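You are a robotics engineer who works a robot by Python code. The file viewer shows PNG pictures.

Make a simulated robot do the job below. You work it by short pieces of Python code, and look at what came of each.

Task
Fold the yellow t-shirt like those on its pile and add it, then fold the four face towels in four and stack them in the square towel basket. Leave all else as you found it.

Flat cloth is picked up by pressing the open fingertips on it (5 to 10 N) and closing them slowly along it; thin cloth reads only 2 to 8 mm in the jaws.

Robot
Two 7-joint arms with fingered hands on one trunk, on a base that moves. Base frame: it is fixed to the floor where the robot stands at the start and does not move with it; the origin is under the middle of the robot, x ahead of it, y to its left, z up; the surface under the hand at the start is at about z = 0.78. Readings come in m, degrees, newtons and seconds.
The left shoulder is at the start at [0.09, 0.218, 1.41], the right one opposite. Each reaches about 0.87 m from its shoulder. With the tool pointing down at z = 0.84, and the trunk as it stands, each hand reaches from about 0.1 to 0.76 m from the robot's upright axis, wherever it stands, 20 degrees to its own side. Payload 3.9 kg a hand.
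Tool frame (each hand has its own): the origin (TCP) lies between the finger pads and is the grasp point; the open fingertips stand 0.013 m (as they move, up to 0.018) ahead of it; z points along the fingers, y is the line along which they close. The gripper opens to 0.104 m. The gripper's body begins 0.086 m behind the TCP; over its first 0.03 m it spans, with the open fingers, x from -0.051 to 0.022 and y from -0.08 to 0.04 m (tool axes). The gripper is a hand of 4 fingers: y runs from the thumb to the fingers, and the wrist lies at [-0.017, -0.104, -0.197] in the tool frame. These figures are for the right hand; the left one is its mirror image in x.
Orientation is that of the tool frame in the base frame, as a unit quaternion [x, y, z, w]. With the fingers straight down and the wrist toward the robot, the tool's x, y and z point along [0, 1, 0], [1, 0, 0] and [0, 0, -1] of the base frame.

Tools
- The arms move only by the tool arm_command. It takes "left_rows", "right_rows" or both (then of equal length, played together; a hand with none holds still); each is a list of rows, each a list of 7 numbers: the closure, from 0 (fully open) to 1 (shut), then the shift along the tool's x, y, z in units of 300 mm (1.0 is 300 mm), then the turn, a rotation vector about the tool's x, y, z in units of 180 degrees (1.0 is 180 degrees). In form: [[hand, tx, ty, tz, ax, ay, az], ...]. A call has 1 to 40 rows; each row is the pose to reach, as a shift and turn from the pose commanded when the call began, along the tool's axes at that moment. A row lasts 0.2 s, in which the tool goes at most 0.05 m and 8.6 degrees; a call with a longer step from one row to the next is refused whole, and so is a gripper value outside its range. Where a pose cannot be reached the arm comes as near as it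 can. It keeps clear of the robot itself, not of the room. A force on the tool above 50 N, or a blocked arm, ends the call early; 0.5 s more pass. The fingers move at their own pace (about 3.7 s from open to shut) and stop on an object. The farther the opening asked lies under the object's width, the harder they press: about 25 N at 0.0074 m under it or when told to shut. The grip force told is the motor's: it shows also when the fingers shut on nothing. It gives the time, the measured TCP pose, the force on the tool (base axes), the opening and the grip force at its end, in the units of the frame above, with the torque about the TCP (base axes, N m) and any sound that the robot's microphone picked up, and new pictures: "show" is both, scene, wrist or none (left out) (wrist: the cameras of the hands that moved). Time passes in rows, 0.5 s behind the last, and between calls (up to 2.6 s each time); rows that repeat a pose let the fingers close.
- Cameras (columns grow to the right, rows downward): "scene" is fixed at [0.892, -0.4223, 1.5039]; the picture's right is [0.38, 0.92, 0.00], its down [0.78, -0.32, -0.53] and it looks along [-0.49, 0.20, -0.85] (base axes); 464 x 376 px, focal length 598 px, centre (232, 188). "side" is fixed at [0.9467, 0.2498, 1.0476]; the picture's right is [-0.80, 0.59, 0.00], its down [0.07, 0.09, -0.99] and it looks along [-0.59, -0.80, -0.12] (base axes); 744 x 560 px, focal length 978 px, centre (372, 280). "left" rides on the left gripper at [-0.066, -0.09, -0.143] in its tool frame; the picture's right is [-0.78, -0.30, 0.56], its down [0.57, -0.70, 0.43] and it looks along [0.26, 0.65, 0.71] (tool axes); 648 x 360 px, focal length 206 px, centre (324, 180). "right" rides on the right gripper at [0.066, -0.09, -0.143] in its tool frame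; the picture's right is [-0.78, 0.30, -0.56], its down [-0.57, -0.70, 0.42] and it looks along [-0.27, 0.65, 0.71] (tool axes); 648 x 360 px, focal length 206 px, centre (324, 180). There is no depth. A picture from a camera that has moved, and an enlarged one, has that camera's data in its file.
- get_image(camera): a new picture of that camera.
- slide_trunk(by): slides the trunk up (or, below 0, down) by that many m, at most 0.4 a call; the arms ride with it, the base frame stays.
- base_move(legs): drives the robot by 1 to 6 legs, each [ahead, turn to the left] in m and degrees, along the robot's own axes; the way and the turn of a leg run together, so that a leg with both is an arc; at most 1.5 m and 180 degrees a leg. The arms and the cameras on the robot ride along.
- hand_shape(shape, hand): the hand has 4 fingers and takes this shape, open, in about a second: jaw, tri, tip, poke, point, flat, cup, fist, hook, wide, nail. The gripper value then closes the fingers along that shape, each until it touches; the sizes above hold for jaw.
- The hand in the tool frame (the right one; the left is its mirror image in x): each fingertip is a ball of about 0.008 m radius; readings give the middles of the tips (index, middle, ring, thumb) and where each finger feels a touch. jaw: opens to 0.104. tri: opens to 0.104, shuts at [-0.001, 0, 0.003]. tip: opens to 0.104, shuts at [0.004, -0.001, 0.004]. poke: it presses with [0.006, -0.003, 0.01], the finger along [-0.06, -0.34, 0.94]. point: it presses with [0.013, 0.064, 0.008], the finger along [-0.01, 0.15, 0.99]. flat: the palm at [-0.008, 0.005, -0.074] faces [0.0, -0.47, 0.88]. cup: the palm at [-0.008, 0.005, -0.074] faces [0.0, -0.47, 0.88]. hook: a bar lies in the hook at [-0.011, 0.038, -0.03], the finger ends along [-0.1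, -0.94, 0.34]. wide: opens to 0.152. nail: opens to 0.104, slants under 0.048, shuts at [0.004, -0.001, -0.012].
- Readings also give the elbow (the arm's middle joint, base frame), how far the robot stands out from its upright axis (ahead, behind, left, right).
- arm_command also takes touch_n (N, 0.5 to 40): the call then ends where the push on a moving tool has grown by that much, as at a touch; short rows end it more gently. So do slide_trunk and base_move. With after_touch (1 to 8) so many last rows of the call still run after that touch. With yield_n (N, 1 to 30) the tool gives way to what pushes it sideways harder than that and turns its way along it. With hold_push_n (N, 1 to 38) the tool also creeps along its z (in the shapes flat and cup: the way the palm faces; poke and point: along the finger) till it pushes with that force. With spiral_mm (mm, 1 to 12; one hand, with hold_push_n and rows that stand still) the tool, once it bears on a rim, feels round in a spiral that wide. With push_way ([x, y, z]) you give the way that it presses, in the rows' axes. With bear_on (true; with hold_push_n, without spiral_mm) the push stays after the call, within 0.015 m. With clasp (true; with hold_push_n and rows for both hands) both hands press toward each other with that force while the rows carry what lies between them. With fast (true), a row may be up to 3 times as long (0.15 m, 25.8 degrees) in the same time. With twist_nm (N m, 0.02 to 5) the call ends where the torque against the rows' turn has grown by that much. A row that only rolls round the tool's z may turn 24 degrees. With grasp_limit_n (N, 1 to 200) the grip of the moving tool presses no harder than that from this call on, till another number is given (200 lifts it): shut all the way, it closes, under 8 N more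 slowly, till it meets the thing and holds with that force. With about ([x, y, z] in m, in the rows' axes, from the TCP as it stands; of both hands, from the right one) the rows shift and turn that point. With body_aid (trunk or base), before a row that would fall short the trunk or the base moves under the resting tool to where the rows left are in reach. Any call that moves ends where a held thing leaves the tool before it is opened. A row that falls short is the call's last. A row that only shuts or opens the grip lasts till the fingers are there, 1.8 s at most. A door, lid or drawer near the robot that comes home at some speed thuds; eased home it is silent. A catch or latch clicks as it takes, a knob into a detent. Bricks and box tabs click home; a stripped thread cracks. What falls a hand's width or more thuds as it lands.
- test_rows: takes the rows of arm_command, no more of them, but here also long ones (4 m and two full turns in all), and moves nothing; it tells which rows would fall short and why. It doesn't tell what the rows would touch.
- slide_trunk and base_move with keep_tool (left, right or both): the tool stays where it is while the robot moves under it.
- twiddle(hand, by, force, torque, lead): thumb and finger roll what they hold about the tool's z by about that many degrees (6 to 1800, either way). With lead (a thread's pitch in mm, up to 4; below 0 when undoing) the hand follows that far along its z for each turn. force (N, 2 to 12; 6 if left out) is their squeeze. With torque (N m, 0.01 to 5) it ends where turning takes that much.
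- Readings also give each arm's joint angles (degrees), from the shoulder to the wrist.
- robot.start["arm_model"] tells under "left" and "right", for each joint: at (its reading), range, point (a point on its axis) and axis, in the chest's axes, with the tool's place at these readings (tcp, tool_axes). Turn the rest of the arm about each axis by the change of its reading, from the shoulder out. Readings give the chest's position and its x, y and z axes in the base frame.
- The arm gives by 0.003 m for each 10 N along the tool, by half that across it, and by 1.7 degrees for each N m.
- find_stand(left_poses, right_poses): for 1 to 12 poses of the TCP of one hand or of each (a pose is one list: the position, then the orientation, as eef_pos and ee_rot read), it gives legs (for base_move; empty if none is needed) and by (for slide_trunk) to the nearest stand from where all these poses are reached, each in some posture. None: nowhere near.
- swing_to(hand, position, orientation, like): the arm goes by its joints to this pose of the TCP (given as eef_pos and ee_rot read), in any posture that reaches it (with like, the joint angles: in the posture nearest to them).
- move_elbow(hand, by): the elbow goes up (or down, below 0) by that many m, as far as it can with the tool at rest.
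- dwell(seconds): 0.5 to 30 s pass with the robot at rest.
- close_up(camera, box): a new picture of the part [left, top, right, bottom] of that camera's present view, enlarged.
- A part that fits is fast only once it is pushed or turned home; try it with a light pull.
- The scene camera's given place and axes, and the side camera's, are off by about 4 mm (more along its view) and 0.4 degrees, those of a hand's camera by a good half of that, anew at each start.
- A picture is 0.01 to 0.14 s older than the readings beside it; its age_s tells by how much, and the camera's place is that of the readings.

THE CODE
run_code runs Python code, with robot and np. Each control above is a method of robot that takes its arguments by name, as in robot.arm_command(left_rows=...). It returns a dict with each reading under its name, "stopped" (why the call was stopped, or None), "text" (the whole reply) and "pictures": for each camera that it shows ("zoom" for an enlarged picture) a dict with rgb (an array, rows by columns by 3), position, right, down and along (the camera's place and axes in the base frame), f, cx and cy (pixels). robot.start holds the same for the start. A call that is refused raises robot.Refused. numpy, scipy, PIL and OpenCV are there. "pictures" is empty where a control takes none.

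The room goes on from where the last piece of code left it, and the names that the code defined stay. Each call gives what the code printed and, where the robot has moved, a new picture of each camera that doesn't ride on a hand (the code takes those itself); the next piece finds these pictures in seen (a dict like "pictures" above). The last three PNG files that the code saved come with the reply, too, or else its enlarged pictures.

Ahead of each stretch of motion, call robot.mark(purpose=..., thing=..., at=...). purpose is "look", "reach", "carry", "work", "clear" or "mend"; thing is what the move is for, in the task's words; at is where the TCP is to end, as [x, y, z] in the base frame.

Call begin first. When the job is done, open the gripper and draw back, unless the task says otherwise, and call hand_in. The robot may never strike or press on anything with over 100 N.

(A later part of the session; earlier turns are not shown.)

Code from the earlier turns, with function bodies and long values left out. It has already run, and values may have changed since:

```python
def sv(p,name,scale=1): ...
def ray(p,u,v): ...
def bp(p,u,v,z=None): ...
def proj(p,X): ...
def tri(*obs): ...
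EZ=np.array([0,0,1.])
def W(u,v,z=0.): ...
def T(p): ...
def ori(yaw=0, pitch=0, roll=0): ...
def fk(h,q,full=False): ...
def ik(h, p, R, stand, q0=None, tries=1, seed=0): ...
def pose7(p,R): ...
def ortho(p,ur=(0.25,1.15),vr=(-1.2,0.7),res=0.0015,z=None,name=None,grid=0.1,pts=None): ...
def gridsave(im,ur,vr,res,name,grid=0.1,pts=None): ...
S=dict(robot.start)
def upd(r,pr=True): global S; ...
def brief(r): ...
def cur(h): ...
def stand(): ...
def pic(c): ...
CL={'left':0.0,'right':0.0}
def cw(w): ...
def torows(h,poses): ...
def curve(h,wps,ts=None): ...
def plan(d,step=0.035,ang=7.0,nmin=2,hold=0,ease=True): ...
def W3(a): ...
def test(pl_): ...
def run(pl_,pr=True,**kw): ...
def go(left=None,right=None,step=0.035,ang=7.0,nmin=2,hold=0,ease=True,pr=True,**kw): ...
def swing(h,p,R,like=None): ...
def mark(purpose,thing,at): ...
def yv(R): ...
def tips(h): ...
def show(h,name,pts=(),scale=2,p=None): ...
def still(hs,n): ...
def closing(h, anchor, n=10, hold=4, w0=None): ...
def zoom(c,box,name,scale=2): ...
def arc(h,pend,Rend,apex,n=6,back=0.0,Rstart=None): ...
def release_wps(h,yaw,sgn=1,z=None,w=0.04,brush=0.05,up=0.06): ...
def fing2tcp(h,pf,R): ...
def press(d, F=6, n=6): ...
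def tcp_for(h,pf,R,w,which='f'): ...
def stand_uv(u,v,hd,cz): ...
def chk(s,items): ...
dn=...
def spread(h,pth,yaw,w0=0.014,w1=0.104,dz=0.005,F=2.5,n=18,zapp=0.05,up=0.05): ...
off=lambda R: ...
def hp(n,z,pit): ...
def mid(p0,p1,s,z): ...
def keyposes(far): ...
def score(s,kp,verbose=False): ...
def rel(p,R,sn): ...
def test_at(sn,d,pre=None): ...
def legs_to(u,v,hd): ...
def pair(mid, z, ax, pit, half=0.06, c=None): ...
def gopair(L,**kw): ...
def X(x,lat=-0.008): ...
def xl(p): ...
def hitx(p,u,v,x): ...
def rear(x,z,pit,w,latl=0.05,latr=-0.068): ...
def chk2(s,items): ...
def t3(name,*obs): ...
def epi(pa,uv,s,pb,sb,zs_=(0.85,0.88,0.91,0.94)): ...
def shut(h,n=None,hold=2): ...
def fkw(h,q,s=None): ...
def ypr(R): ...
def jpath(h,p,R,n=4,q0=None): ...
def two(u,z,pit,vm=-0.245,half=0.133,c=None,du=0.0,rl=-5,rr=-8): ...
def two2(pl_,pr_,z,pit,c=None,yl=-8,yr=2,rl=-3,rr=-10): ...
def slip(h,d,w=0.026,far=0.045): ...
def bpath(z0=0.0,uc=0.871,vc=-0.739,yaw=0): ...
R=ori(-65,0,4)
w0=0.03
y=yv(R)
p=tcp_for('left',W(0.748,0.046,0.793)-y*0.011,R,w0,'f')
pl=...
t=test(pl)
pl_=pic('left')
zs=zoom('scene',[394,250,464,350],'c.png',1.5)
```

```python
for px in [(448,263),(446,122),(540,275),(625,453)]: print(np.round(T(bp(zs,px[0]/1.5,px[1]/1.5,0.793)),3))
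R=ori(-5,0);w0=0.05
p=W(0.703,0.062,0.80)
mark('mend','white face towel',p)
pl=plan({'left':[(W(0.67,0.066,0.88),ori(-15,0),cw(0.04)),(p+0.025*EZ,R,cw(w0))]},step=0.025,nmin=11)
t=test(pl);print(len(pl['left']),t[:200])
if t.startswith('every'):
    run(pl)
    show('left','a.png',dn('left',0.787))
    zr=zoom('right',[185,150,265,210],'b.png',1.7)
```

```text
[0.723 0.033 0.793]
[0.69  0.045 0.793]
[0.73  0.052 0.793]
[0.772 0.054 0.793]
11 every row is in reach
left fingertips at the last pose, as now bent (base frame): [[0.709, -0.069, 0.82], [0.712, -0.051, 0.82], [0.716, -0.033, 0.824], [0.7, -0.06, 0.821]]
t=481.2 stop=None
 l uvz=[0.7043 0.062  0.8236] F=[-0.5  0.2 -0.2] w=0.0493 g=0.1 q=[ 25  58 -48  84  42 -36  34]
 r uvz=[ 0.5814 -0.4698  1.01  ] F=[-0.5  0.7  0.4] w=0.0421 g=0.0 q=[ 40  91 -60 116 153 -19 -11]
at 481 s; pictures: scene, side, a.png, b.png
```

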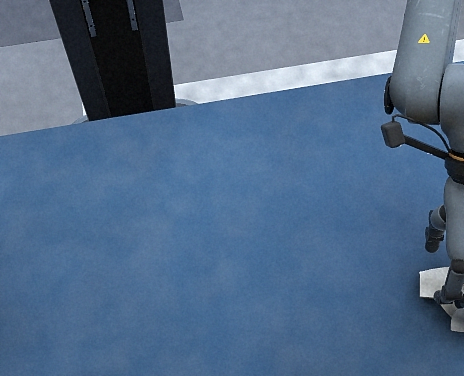

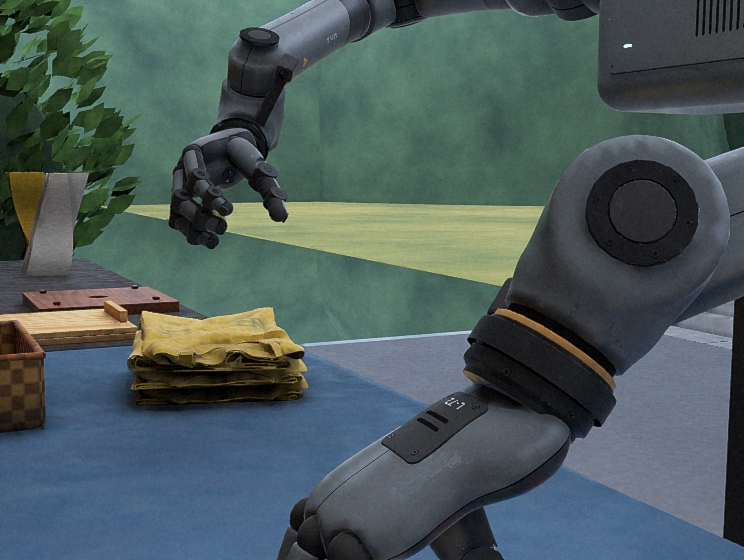

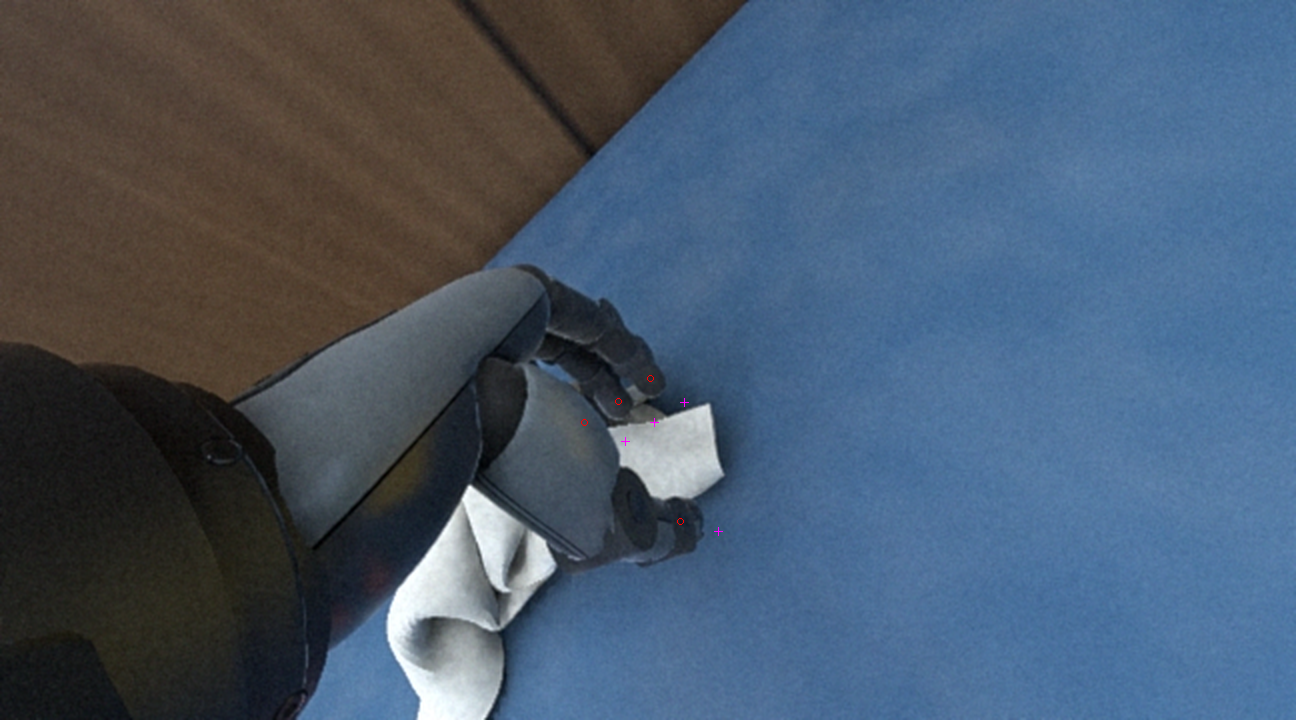

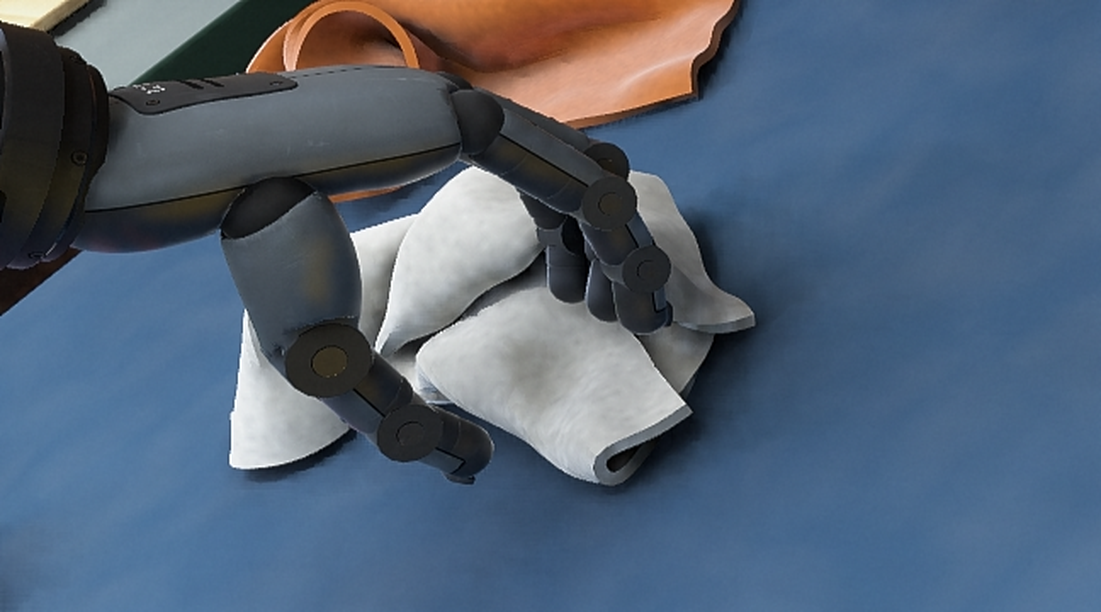

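```python
for h in ['left','right']:
    try:
        p,R=cur(h); print(h,np.round(T(p),3),ypr(R))
    except Exception as e: print(e, cur(h))
print(CL)
p=robot.get_image(camera='left')['pictures']['left']; sv(p,'l.png',2)
p=robot.get_image(camera='scene')['pictures']['scene']; sv(p,'s.png',2)
p=robot.get_image(camera='side')['pictures']['side']; sv(p,'d.png',1.5)
```

```text
left [0.704 0.062 0.824] [-5. -0. -0.]
right [ 0.581 -0.47   1.01 ] [10. -0. 55.]
{'left': np.float64(0.5192307692307692), 'right': np.float64(0.5673076923076923)}
at 481 s; pictures: l.png, s.png, d.png
```

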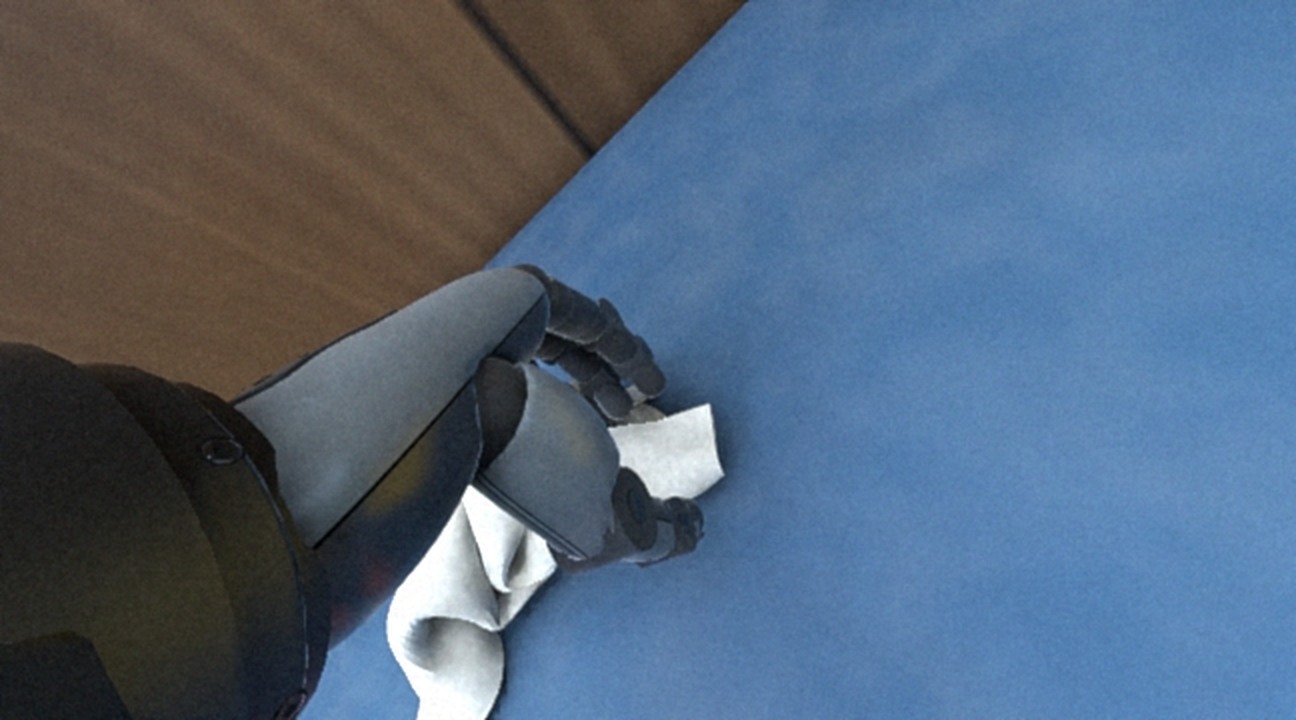

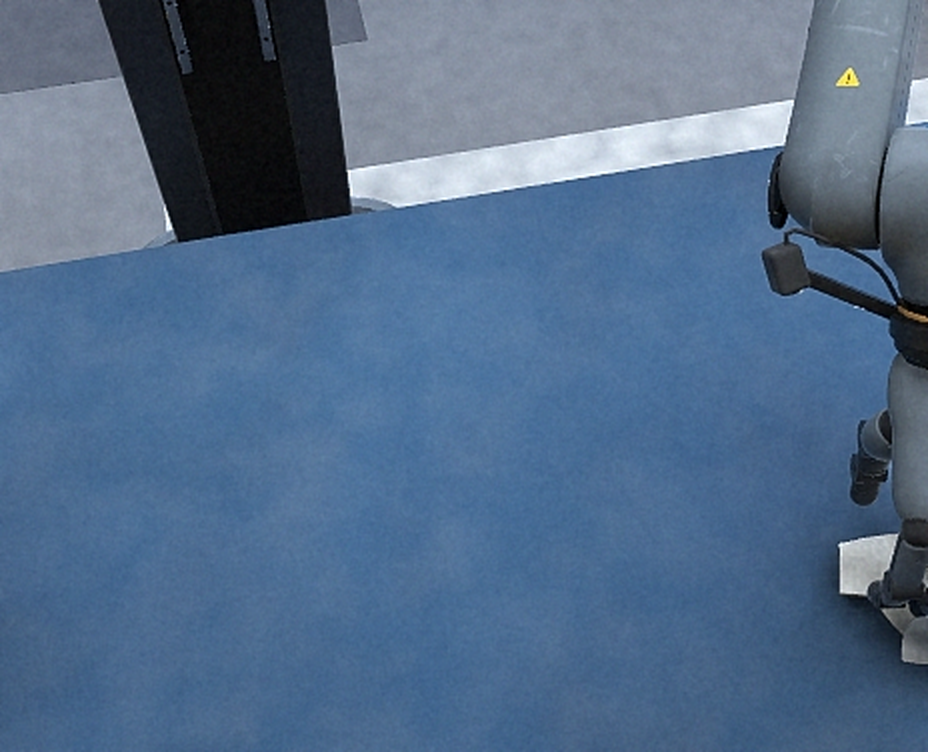

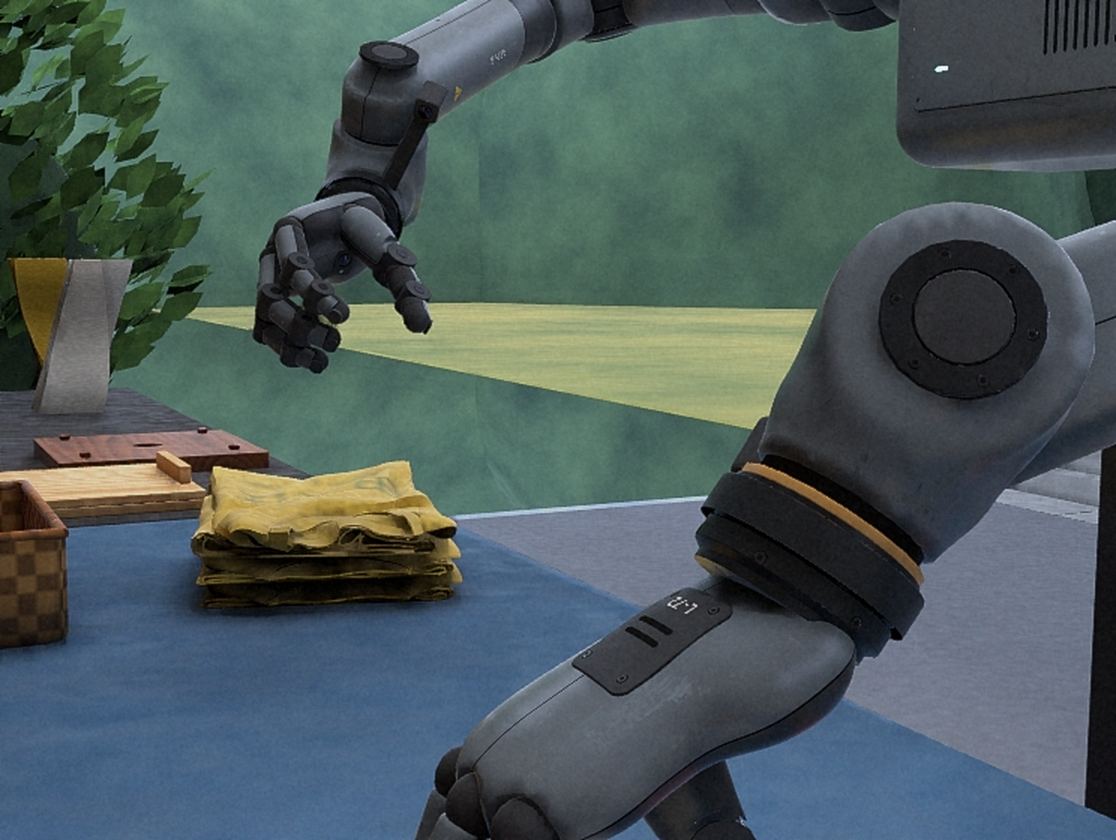

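```python
print(tips('left'))
p=show('left','l.png',dn('left',0.786),scale=2)
z=zoom('left',[250,150,410,310],'z.png',1)
```

```text
[[ 0.73312913 -0.07920331  0.81968874]
 [ 0.73892627 -0.05933006  0.81934676]
 [ 0.74456866 -0.03930502  0.82160535]
 [ 0.67134444 -0.05124901  0.82073689]]
at 481 s; pictures: l.png, z.png
```

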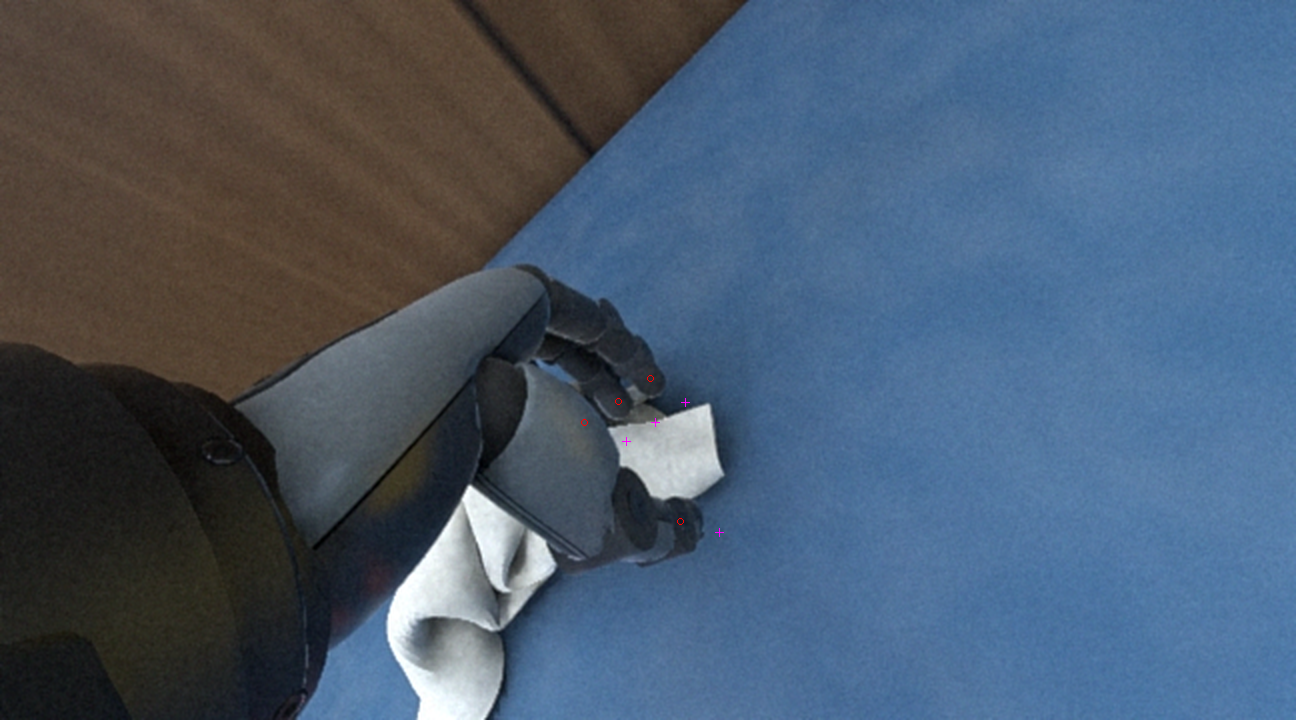

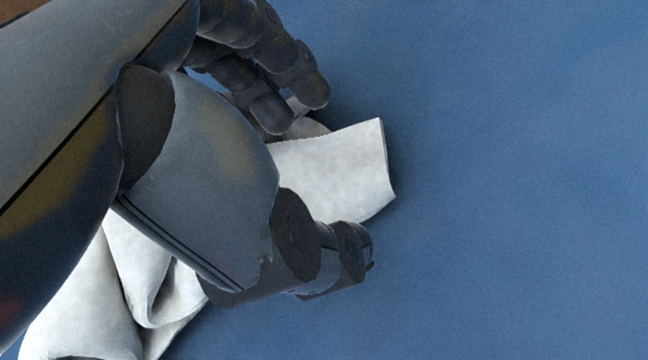

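```python
mark('reach','white face towel',W(0.706,0.062,0.792))
R=ori(-5,0,0)
r=go(left=[(W(0.706,0.062,0.786),R,cw(0.054))],step=0.012,touch_n=5)
print(r['stopped'],np.round(T(cur('left')[0]),4),r['left_force'] if 'left_force' in r else [k for k in r])
p=show('left','l.png',dn('left',0.786),scale=2)
z=zoom('left',[250,150,410,310],'z.png',1)
```

```text
t=483.3 stop=stopped in row 5 (left hand): the force on the tool changed by as much as was asked; the commanded pose now lies on the row's line, as far along as the tool got
 l uvz=[0.7061 0.0619 0.7975] F=[-1.3  0.7  3.1] w=0.0526 g=0.1 q=[ 25  54 -49  79  39 -33  34]
 r uvz=[ 0.5808 -0.4698  1.0103] F=[-0.6  0.6  0.4] w=0.0421 g=0.1 q=[ 40  91 -60 116 153 -19 -11]
  off left [ 0.0001 -0.0001  0.0115] 0.4
stopped in row 5 (left hand): the force on the tool changed by as much as was asked; the commanded pose now lies on the row's line, as far along as the tool got [0.7061 0.0619 0.7975] [-1.3, 0.7, 3.1]
at 483 s; pictures: scene, side, l.png, z.png
```

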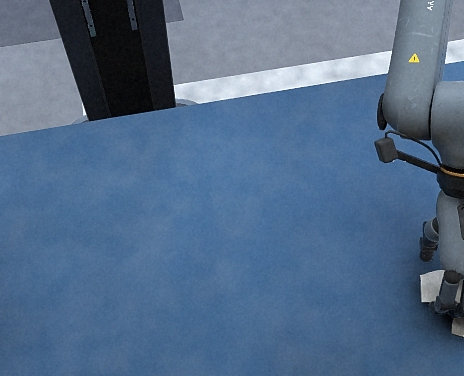

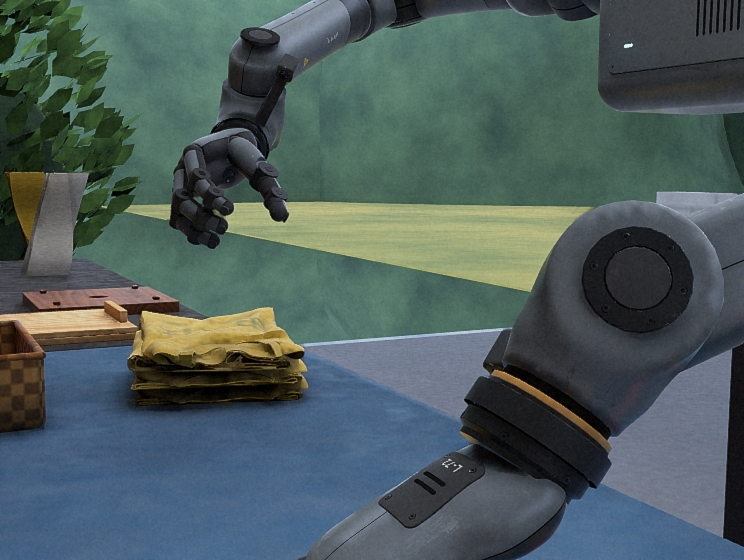

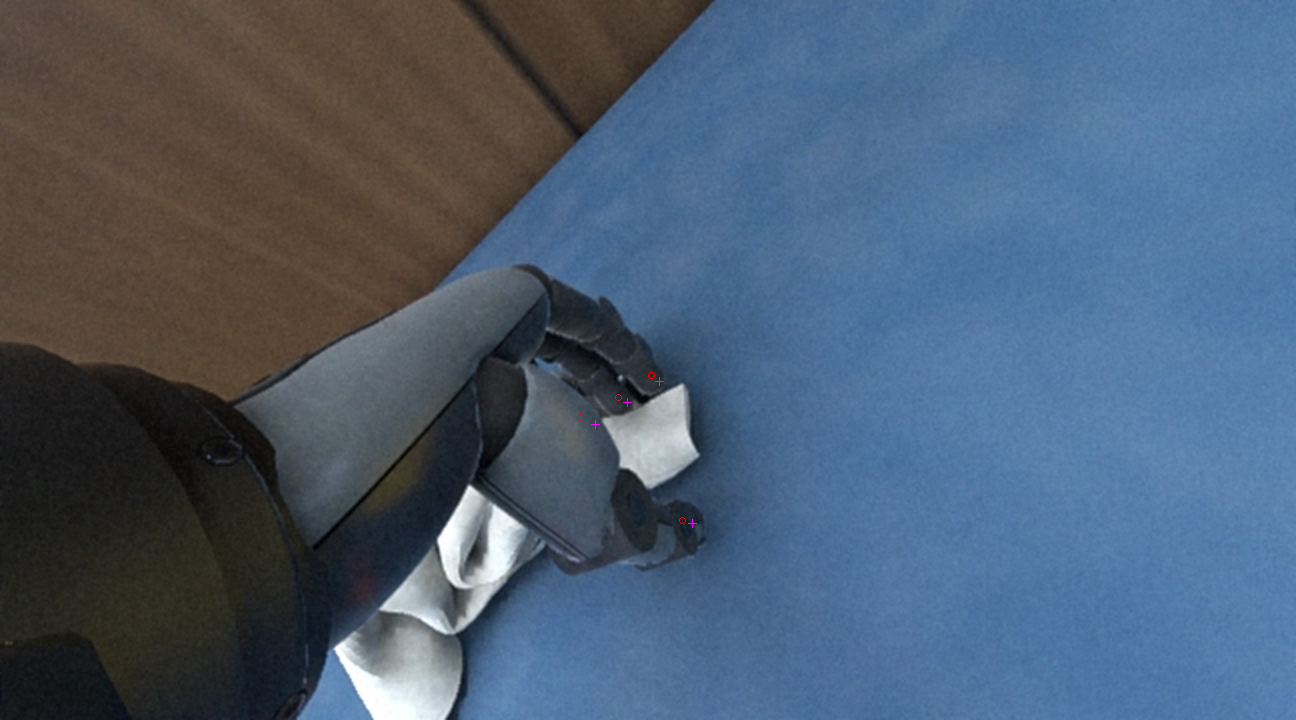

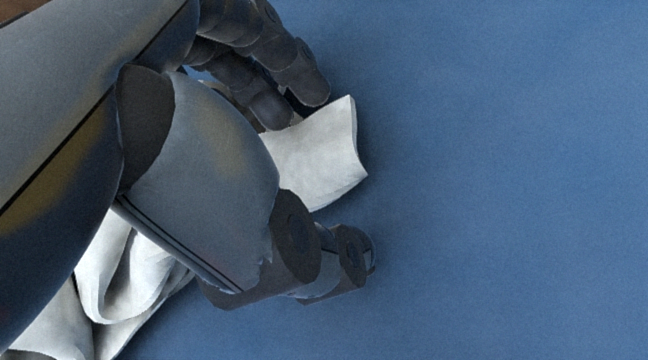

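```python
r=run({'left':closing('left',0.3,12,4)},hold_push_n=6)
p=show('left','l.png',(),scale=2)
z=zoom('left',[250,150,410,310],'z.png',1)
print(r['text'][-900:])
```

```text
t=487.5 stop=None
 l uvz=[0.7147 0.0609 0.7953] F=[ 1.3 -0.4  4.8] w=0.0065 g=25.0 q=[ 27  52 -49  76  40 -33  32]
 r uvz=[ 0.581  -0.47    1.0102] F=[-0.7  0.6  0.5] w=0.0421 g=0.1 q=[ 40  91 -60 116 153 -19 -11]
9]]
left_joint angles: [26.6, 52.4, -49.4, 76.2, 40.1, -32.7, 32.3]
left_elbow: [0.3072, 0.0823, 1.119]
right_eef_pos: [0.4906, -0.5638, 1.0102]
right_ee_rot: [0.626, 0.629, 0.326, -0.328]
right_force: [-0.7, 0.6, 0.5]
right_mean force: [-0.72, 0.57, 0.44]
right_torque: [-0.1, 0.0, -0.1]
right_width: 0.0421
right_grasp_force: 0.1
right_shape: jaw
right_fingertips: [[0.0082, 0.0306, 0.004], [-0.0117, 0.03, 0.004], [-0.0321, 0.0299, -0.0005], [-0.0001, -0.0312, 0.0028]]
right_joint angles: [39.9, 90.6, -60.3, 116.5, 153.1, -19.1, -10.8]
right_elbow: [0.1041, -0.8249, 1.293]
left joints allow a turn about the tool's z of: [10.0, -110.0]
trunk travel left (down, up): [-0.731, 0.209]
robot x, y, heading: [0.025, -0.3067, -10.0]
stands out: [0.69, 0.24, 0.5, 0.57]
chest position: [0.0281, -0.304, 1.2778]
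chest axes: [[0.9852, -0.1715, 0.0003], [0.1715, 0.9852, 0.0005], [-0.0004, -0.0004, 1.0]]
at 488 s; pictures: scene, side, l.png, z.png
```

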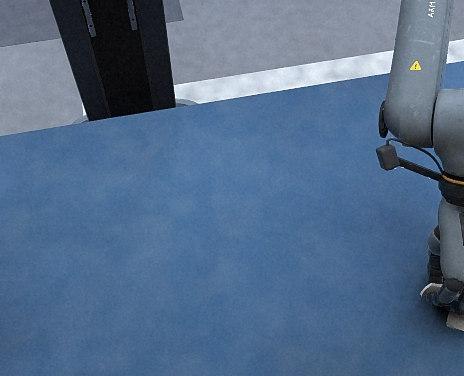

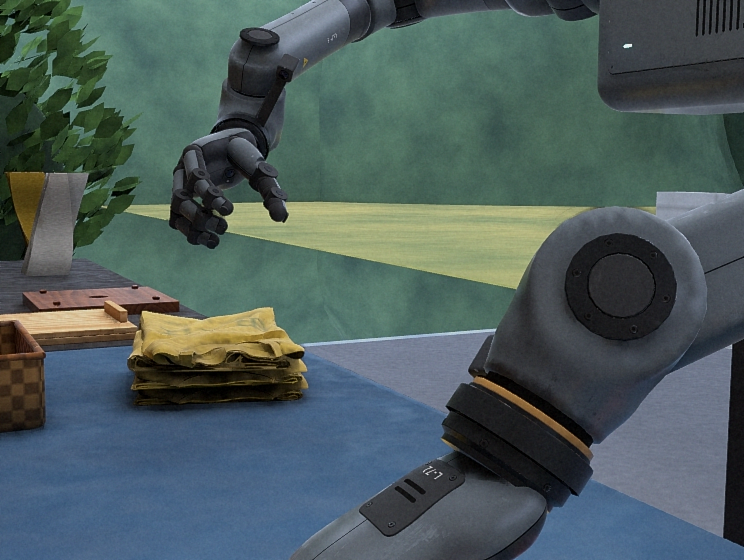

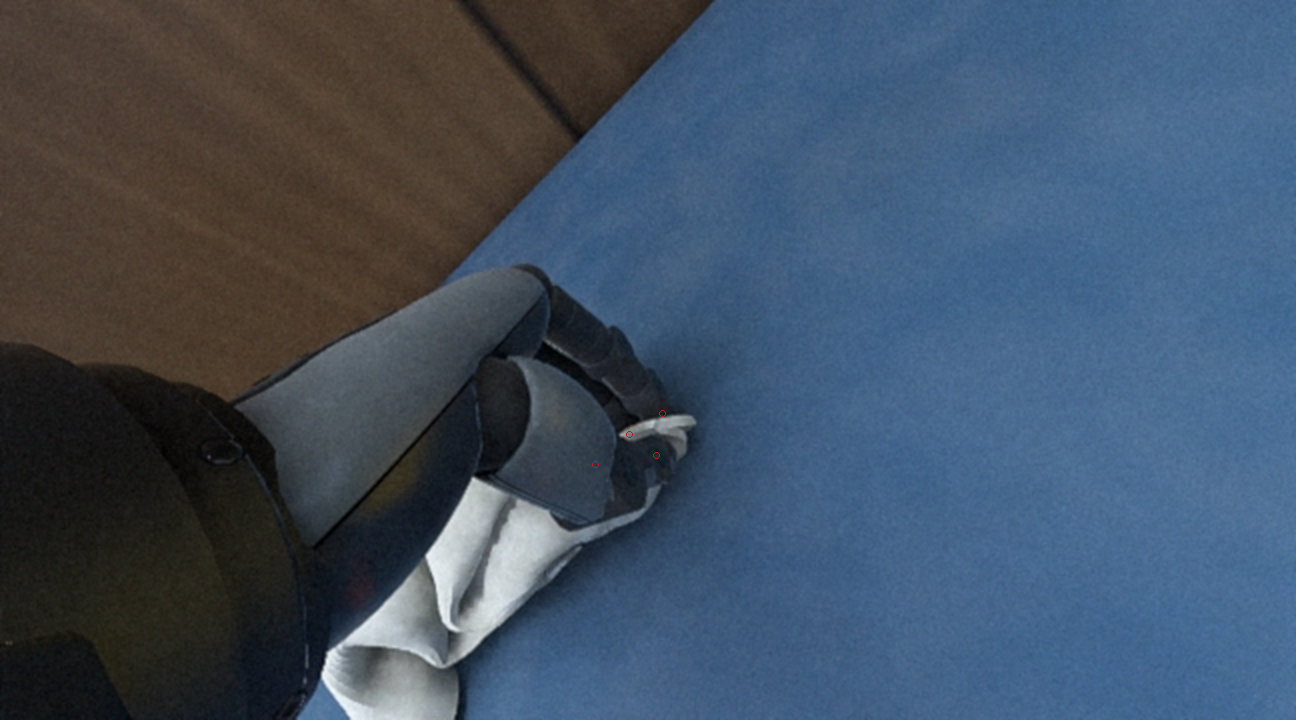

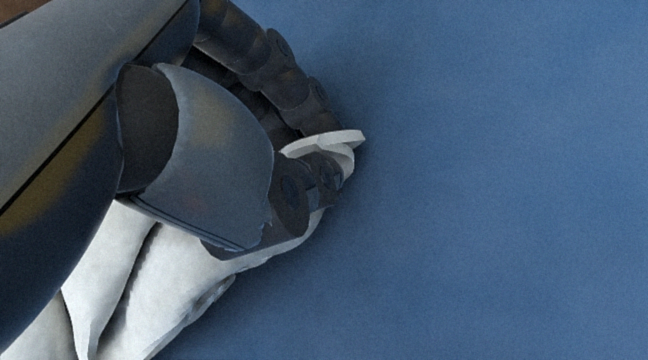

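```python
mark('carry','white face towel',W(0.66,-0.15,1.17))
pl=plan({'left':[(W(0.714,0.062,0.84),ori(-5,0,0),1.0),(W(0.70,0.04,0.98),ori(-3,12,-8),None),(W(0.675,-0.05,1.12),ori(0,24,-16),None),(W(0.66,-0.15,1.17),ori(0,30,-20),None)]},step=0.028,hold=2)
t=test(pl);print(len(pl['left']),t[:200])
if t.startswith('every'):
    r=run(pl)
    ps=pic('side');pc=pic('scene');pL=pic('left');pR=pic('right')
    sv(ps,'d.png',1.5);sv(pR,'r.png',2);sv(pL,'l.png',2)
```

```text
20 every row is in reach
left fingertips at the last pose, as now bent (base frame): [[0.634, -0.27, 1.173], [0.64, -0.253, 1.168], [0.639, -0.233, 1.163], [0.62, -0.259, 1.164]]
t=491.8 stop=None
 l uvz=[ 0.6607 -0.1479  1.168 ] F=[-0.5  0.1 -0.4] w=0.0032 g=24.9 q=[ 20  62 -26 135  18 -53  72]
 r uvz=[ 0.5815 -0.4695  1.01  ] F=[-0.6  0.5  0.3] w=0.0421 g=0.0 q=[ 40  91 -60 116 153 -19 -11]
at 492 s; pictures: scene, side, d.png, r.png, l.png
```

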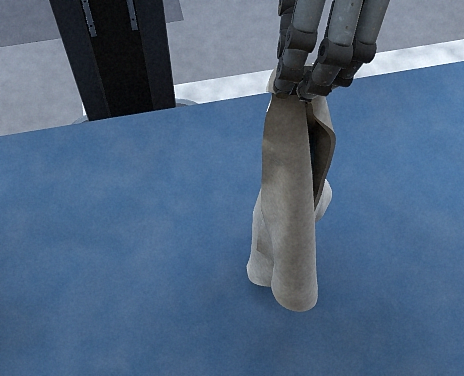

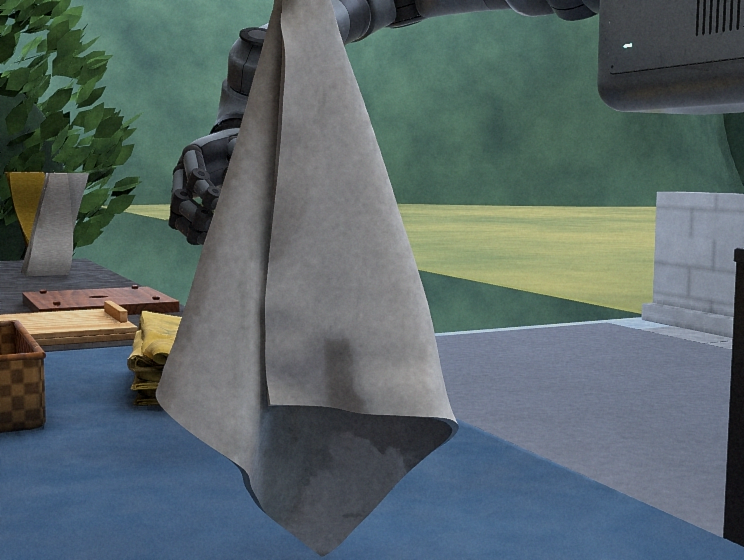

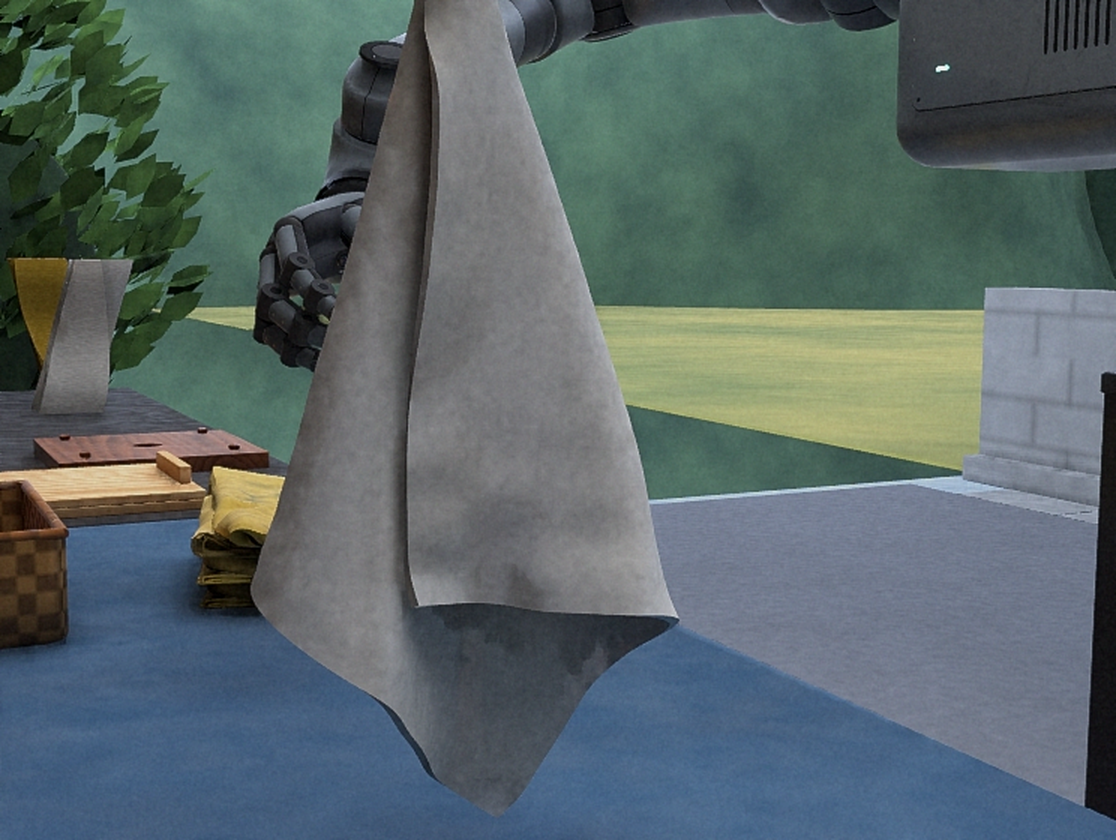

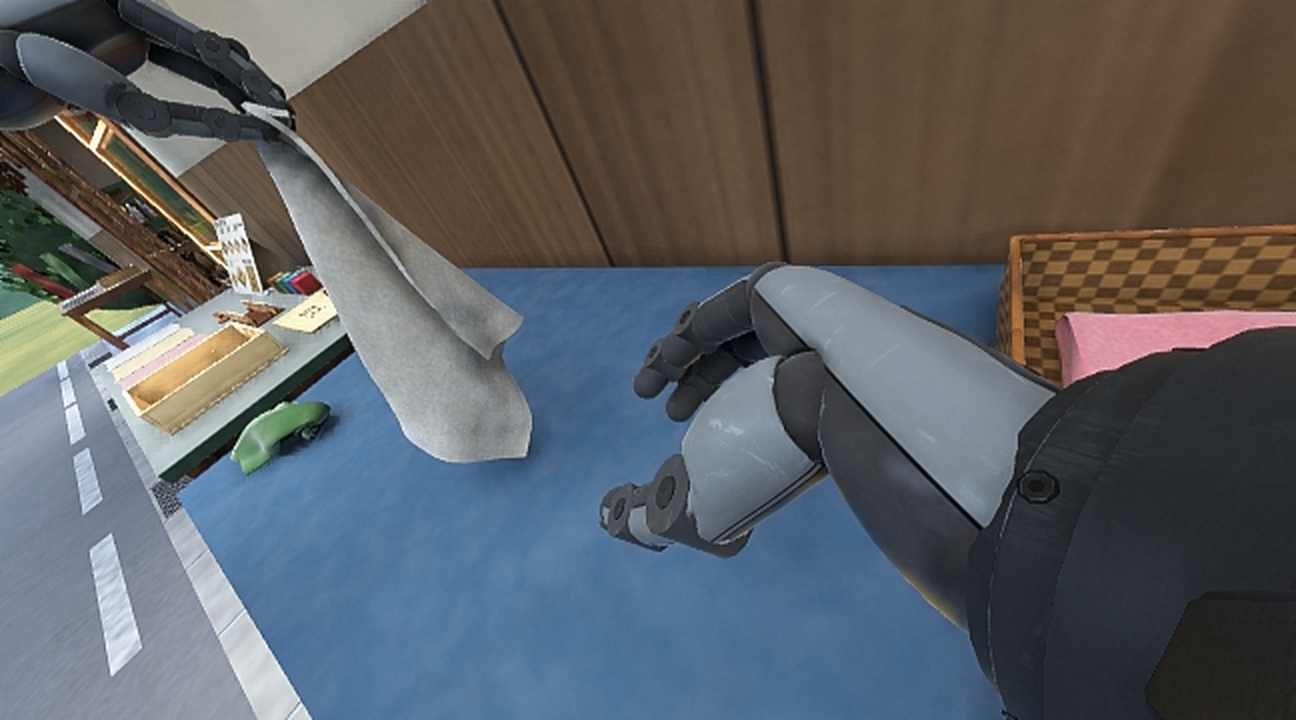

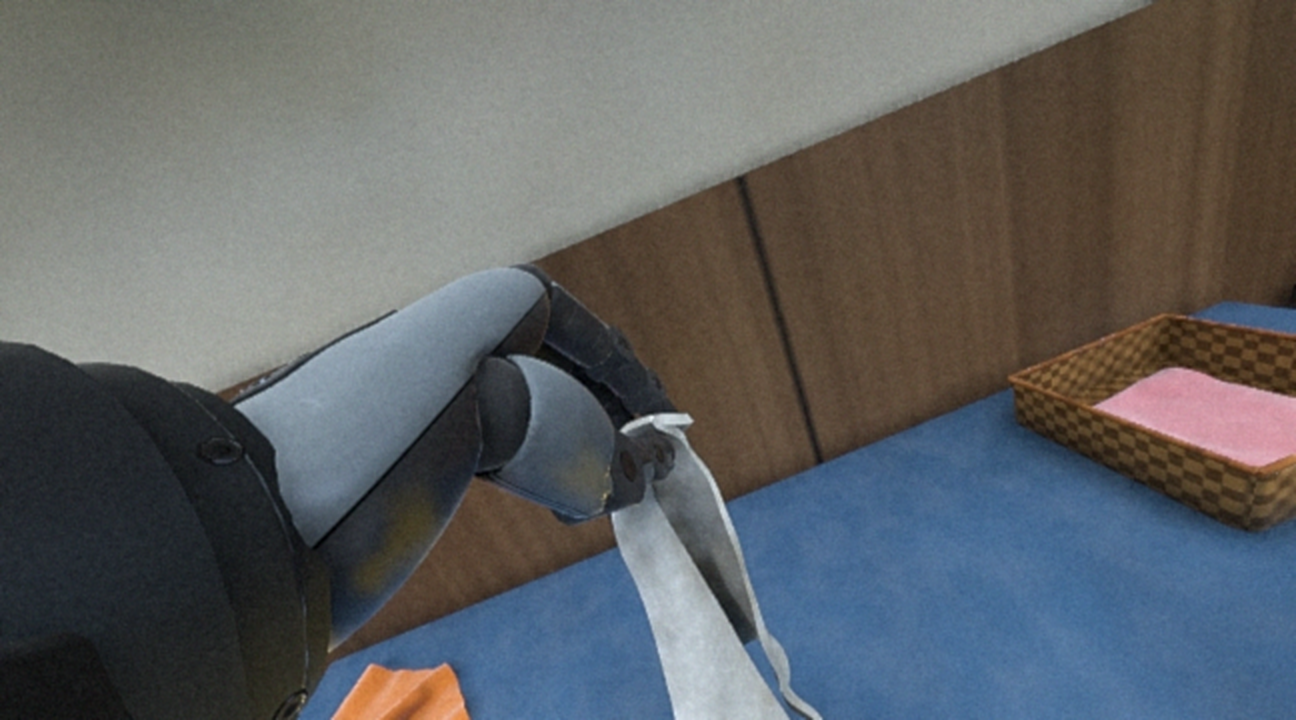

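```python
zs=zoom('scene',[200,50,380,330],'zs.png',2)
zr=zoom('right',[100,30,320,250],'zr.png',2)
zl=zoom('left',[280,180,440,360],'zl.png',2)
print(zs['rgb'].shape,zr['rgb'].shape,zl['rgb'].shape)
```

```text
(376, 464, 3) (360, 648, 3) (360, 648, 3)
at 496 s; pictures: zs.png, zr.png, zl.png
```

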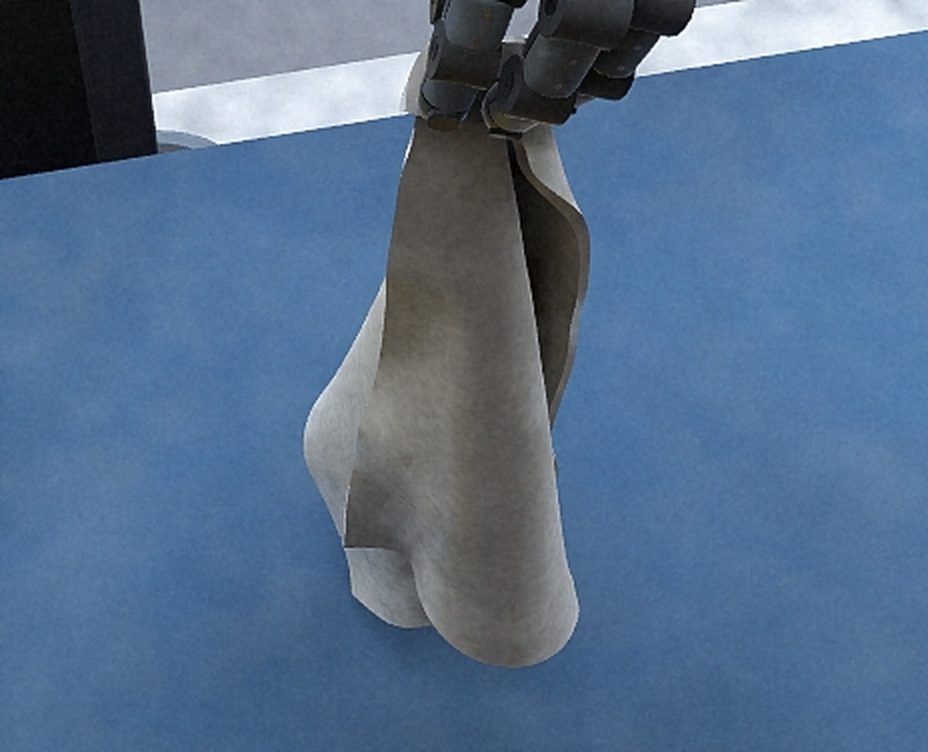

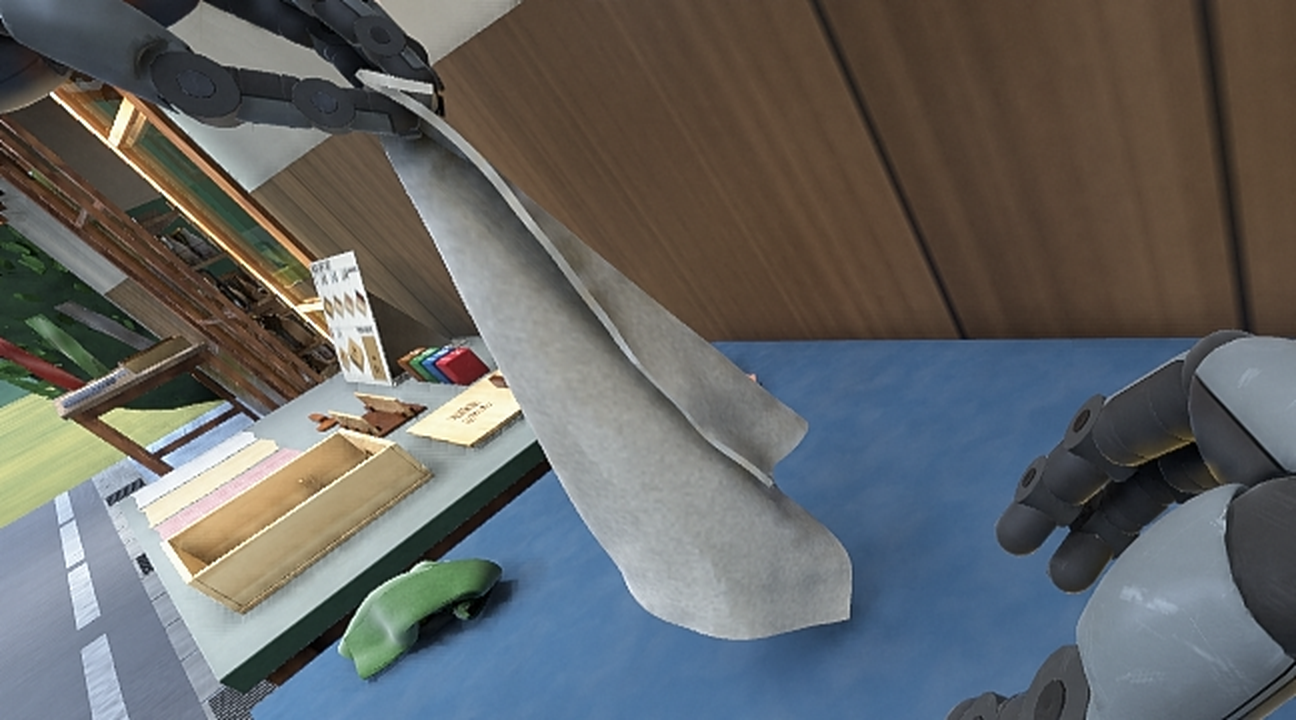

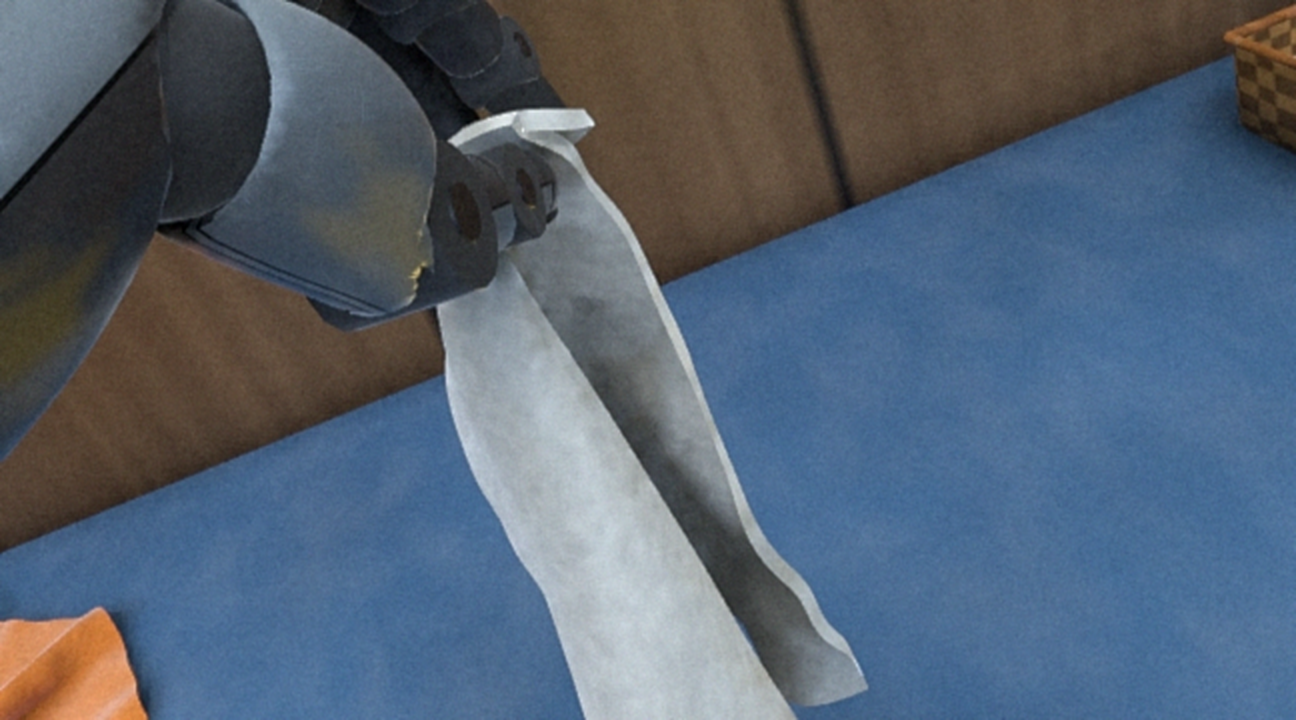

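```python
C1=t3('C1',(zs,345,547,2),(zr,772,486,2),(zl,866,688,2))
C1b=t3('C1 s+r',(zs,345,547,2),(zr,772,486,2))
C1c=t3('C1 l+r',(zl,866,688,2),(zr,772,486,2))
tipc=t3('tip',(zl,592,120,2),(zr,432,90,2))
fo=t3('fold',(zl,518,122,2),(zr,360,76,2))
p,R=cur('left');print('tip in tool',np.round(R.inv().apply(tipc-p),3),'fold',np.round(R.inv().apply(fo-p),3))
print('dist C1-tip',np.linalg.norm(C1-tipc),'C1-fold',np.linalg.norm(C1-fo),'C1-TCP',np.linalg.norm(C1-p))
zd=pic('side');sv(zd,'d.png',1.5)
z2=zoom('left',[300,195,360,235],'z2.png',2)
z3=zoom('right',[110,40,170,80],'z3.png',2)
```

```text
C1 [ 0.68  -0.185  0.923] 5.8
C1 s+r [ 0.681 -0.187  0.926] 2.7
C1 l+r [ 0.683 -0.183  0.92 ] 6.2
tip [ 0.676 -0.169  1.166] 7.2
fold [ 0.662 -0.154  1.18 ] 6.6
tip in tool [-0.017  0.012  0.016] fold [-0.009  0.007 -0.007]
dist C1-tip 0.24357121454306593 C1-fold 0.2593225783839508 C1-TCP 0.24853221550325644
at 499 s; pictures: d.png, z2.png, z3.png
```

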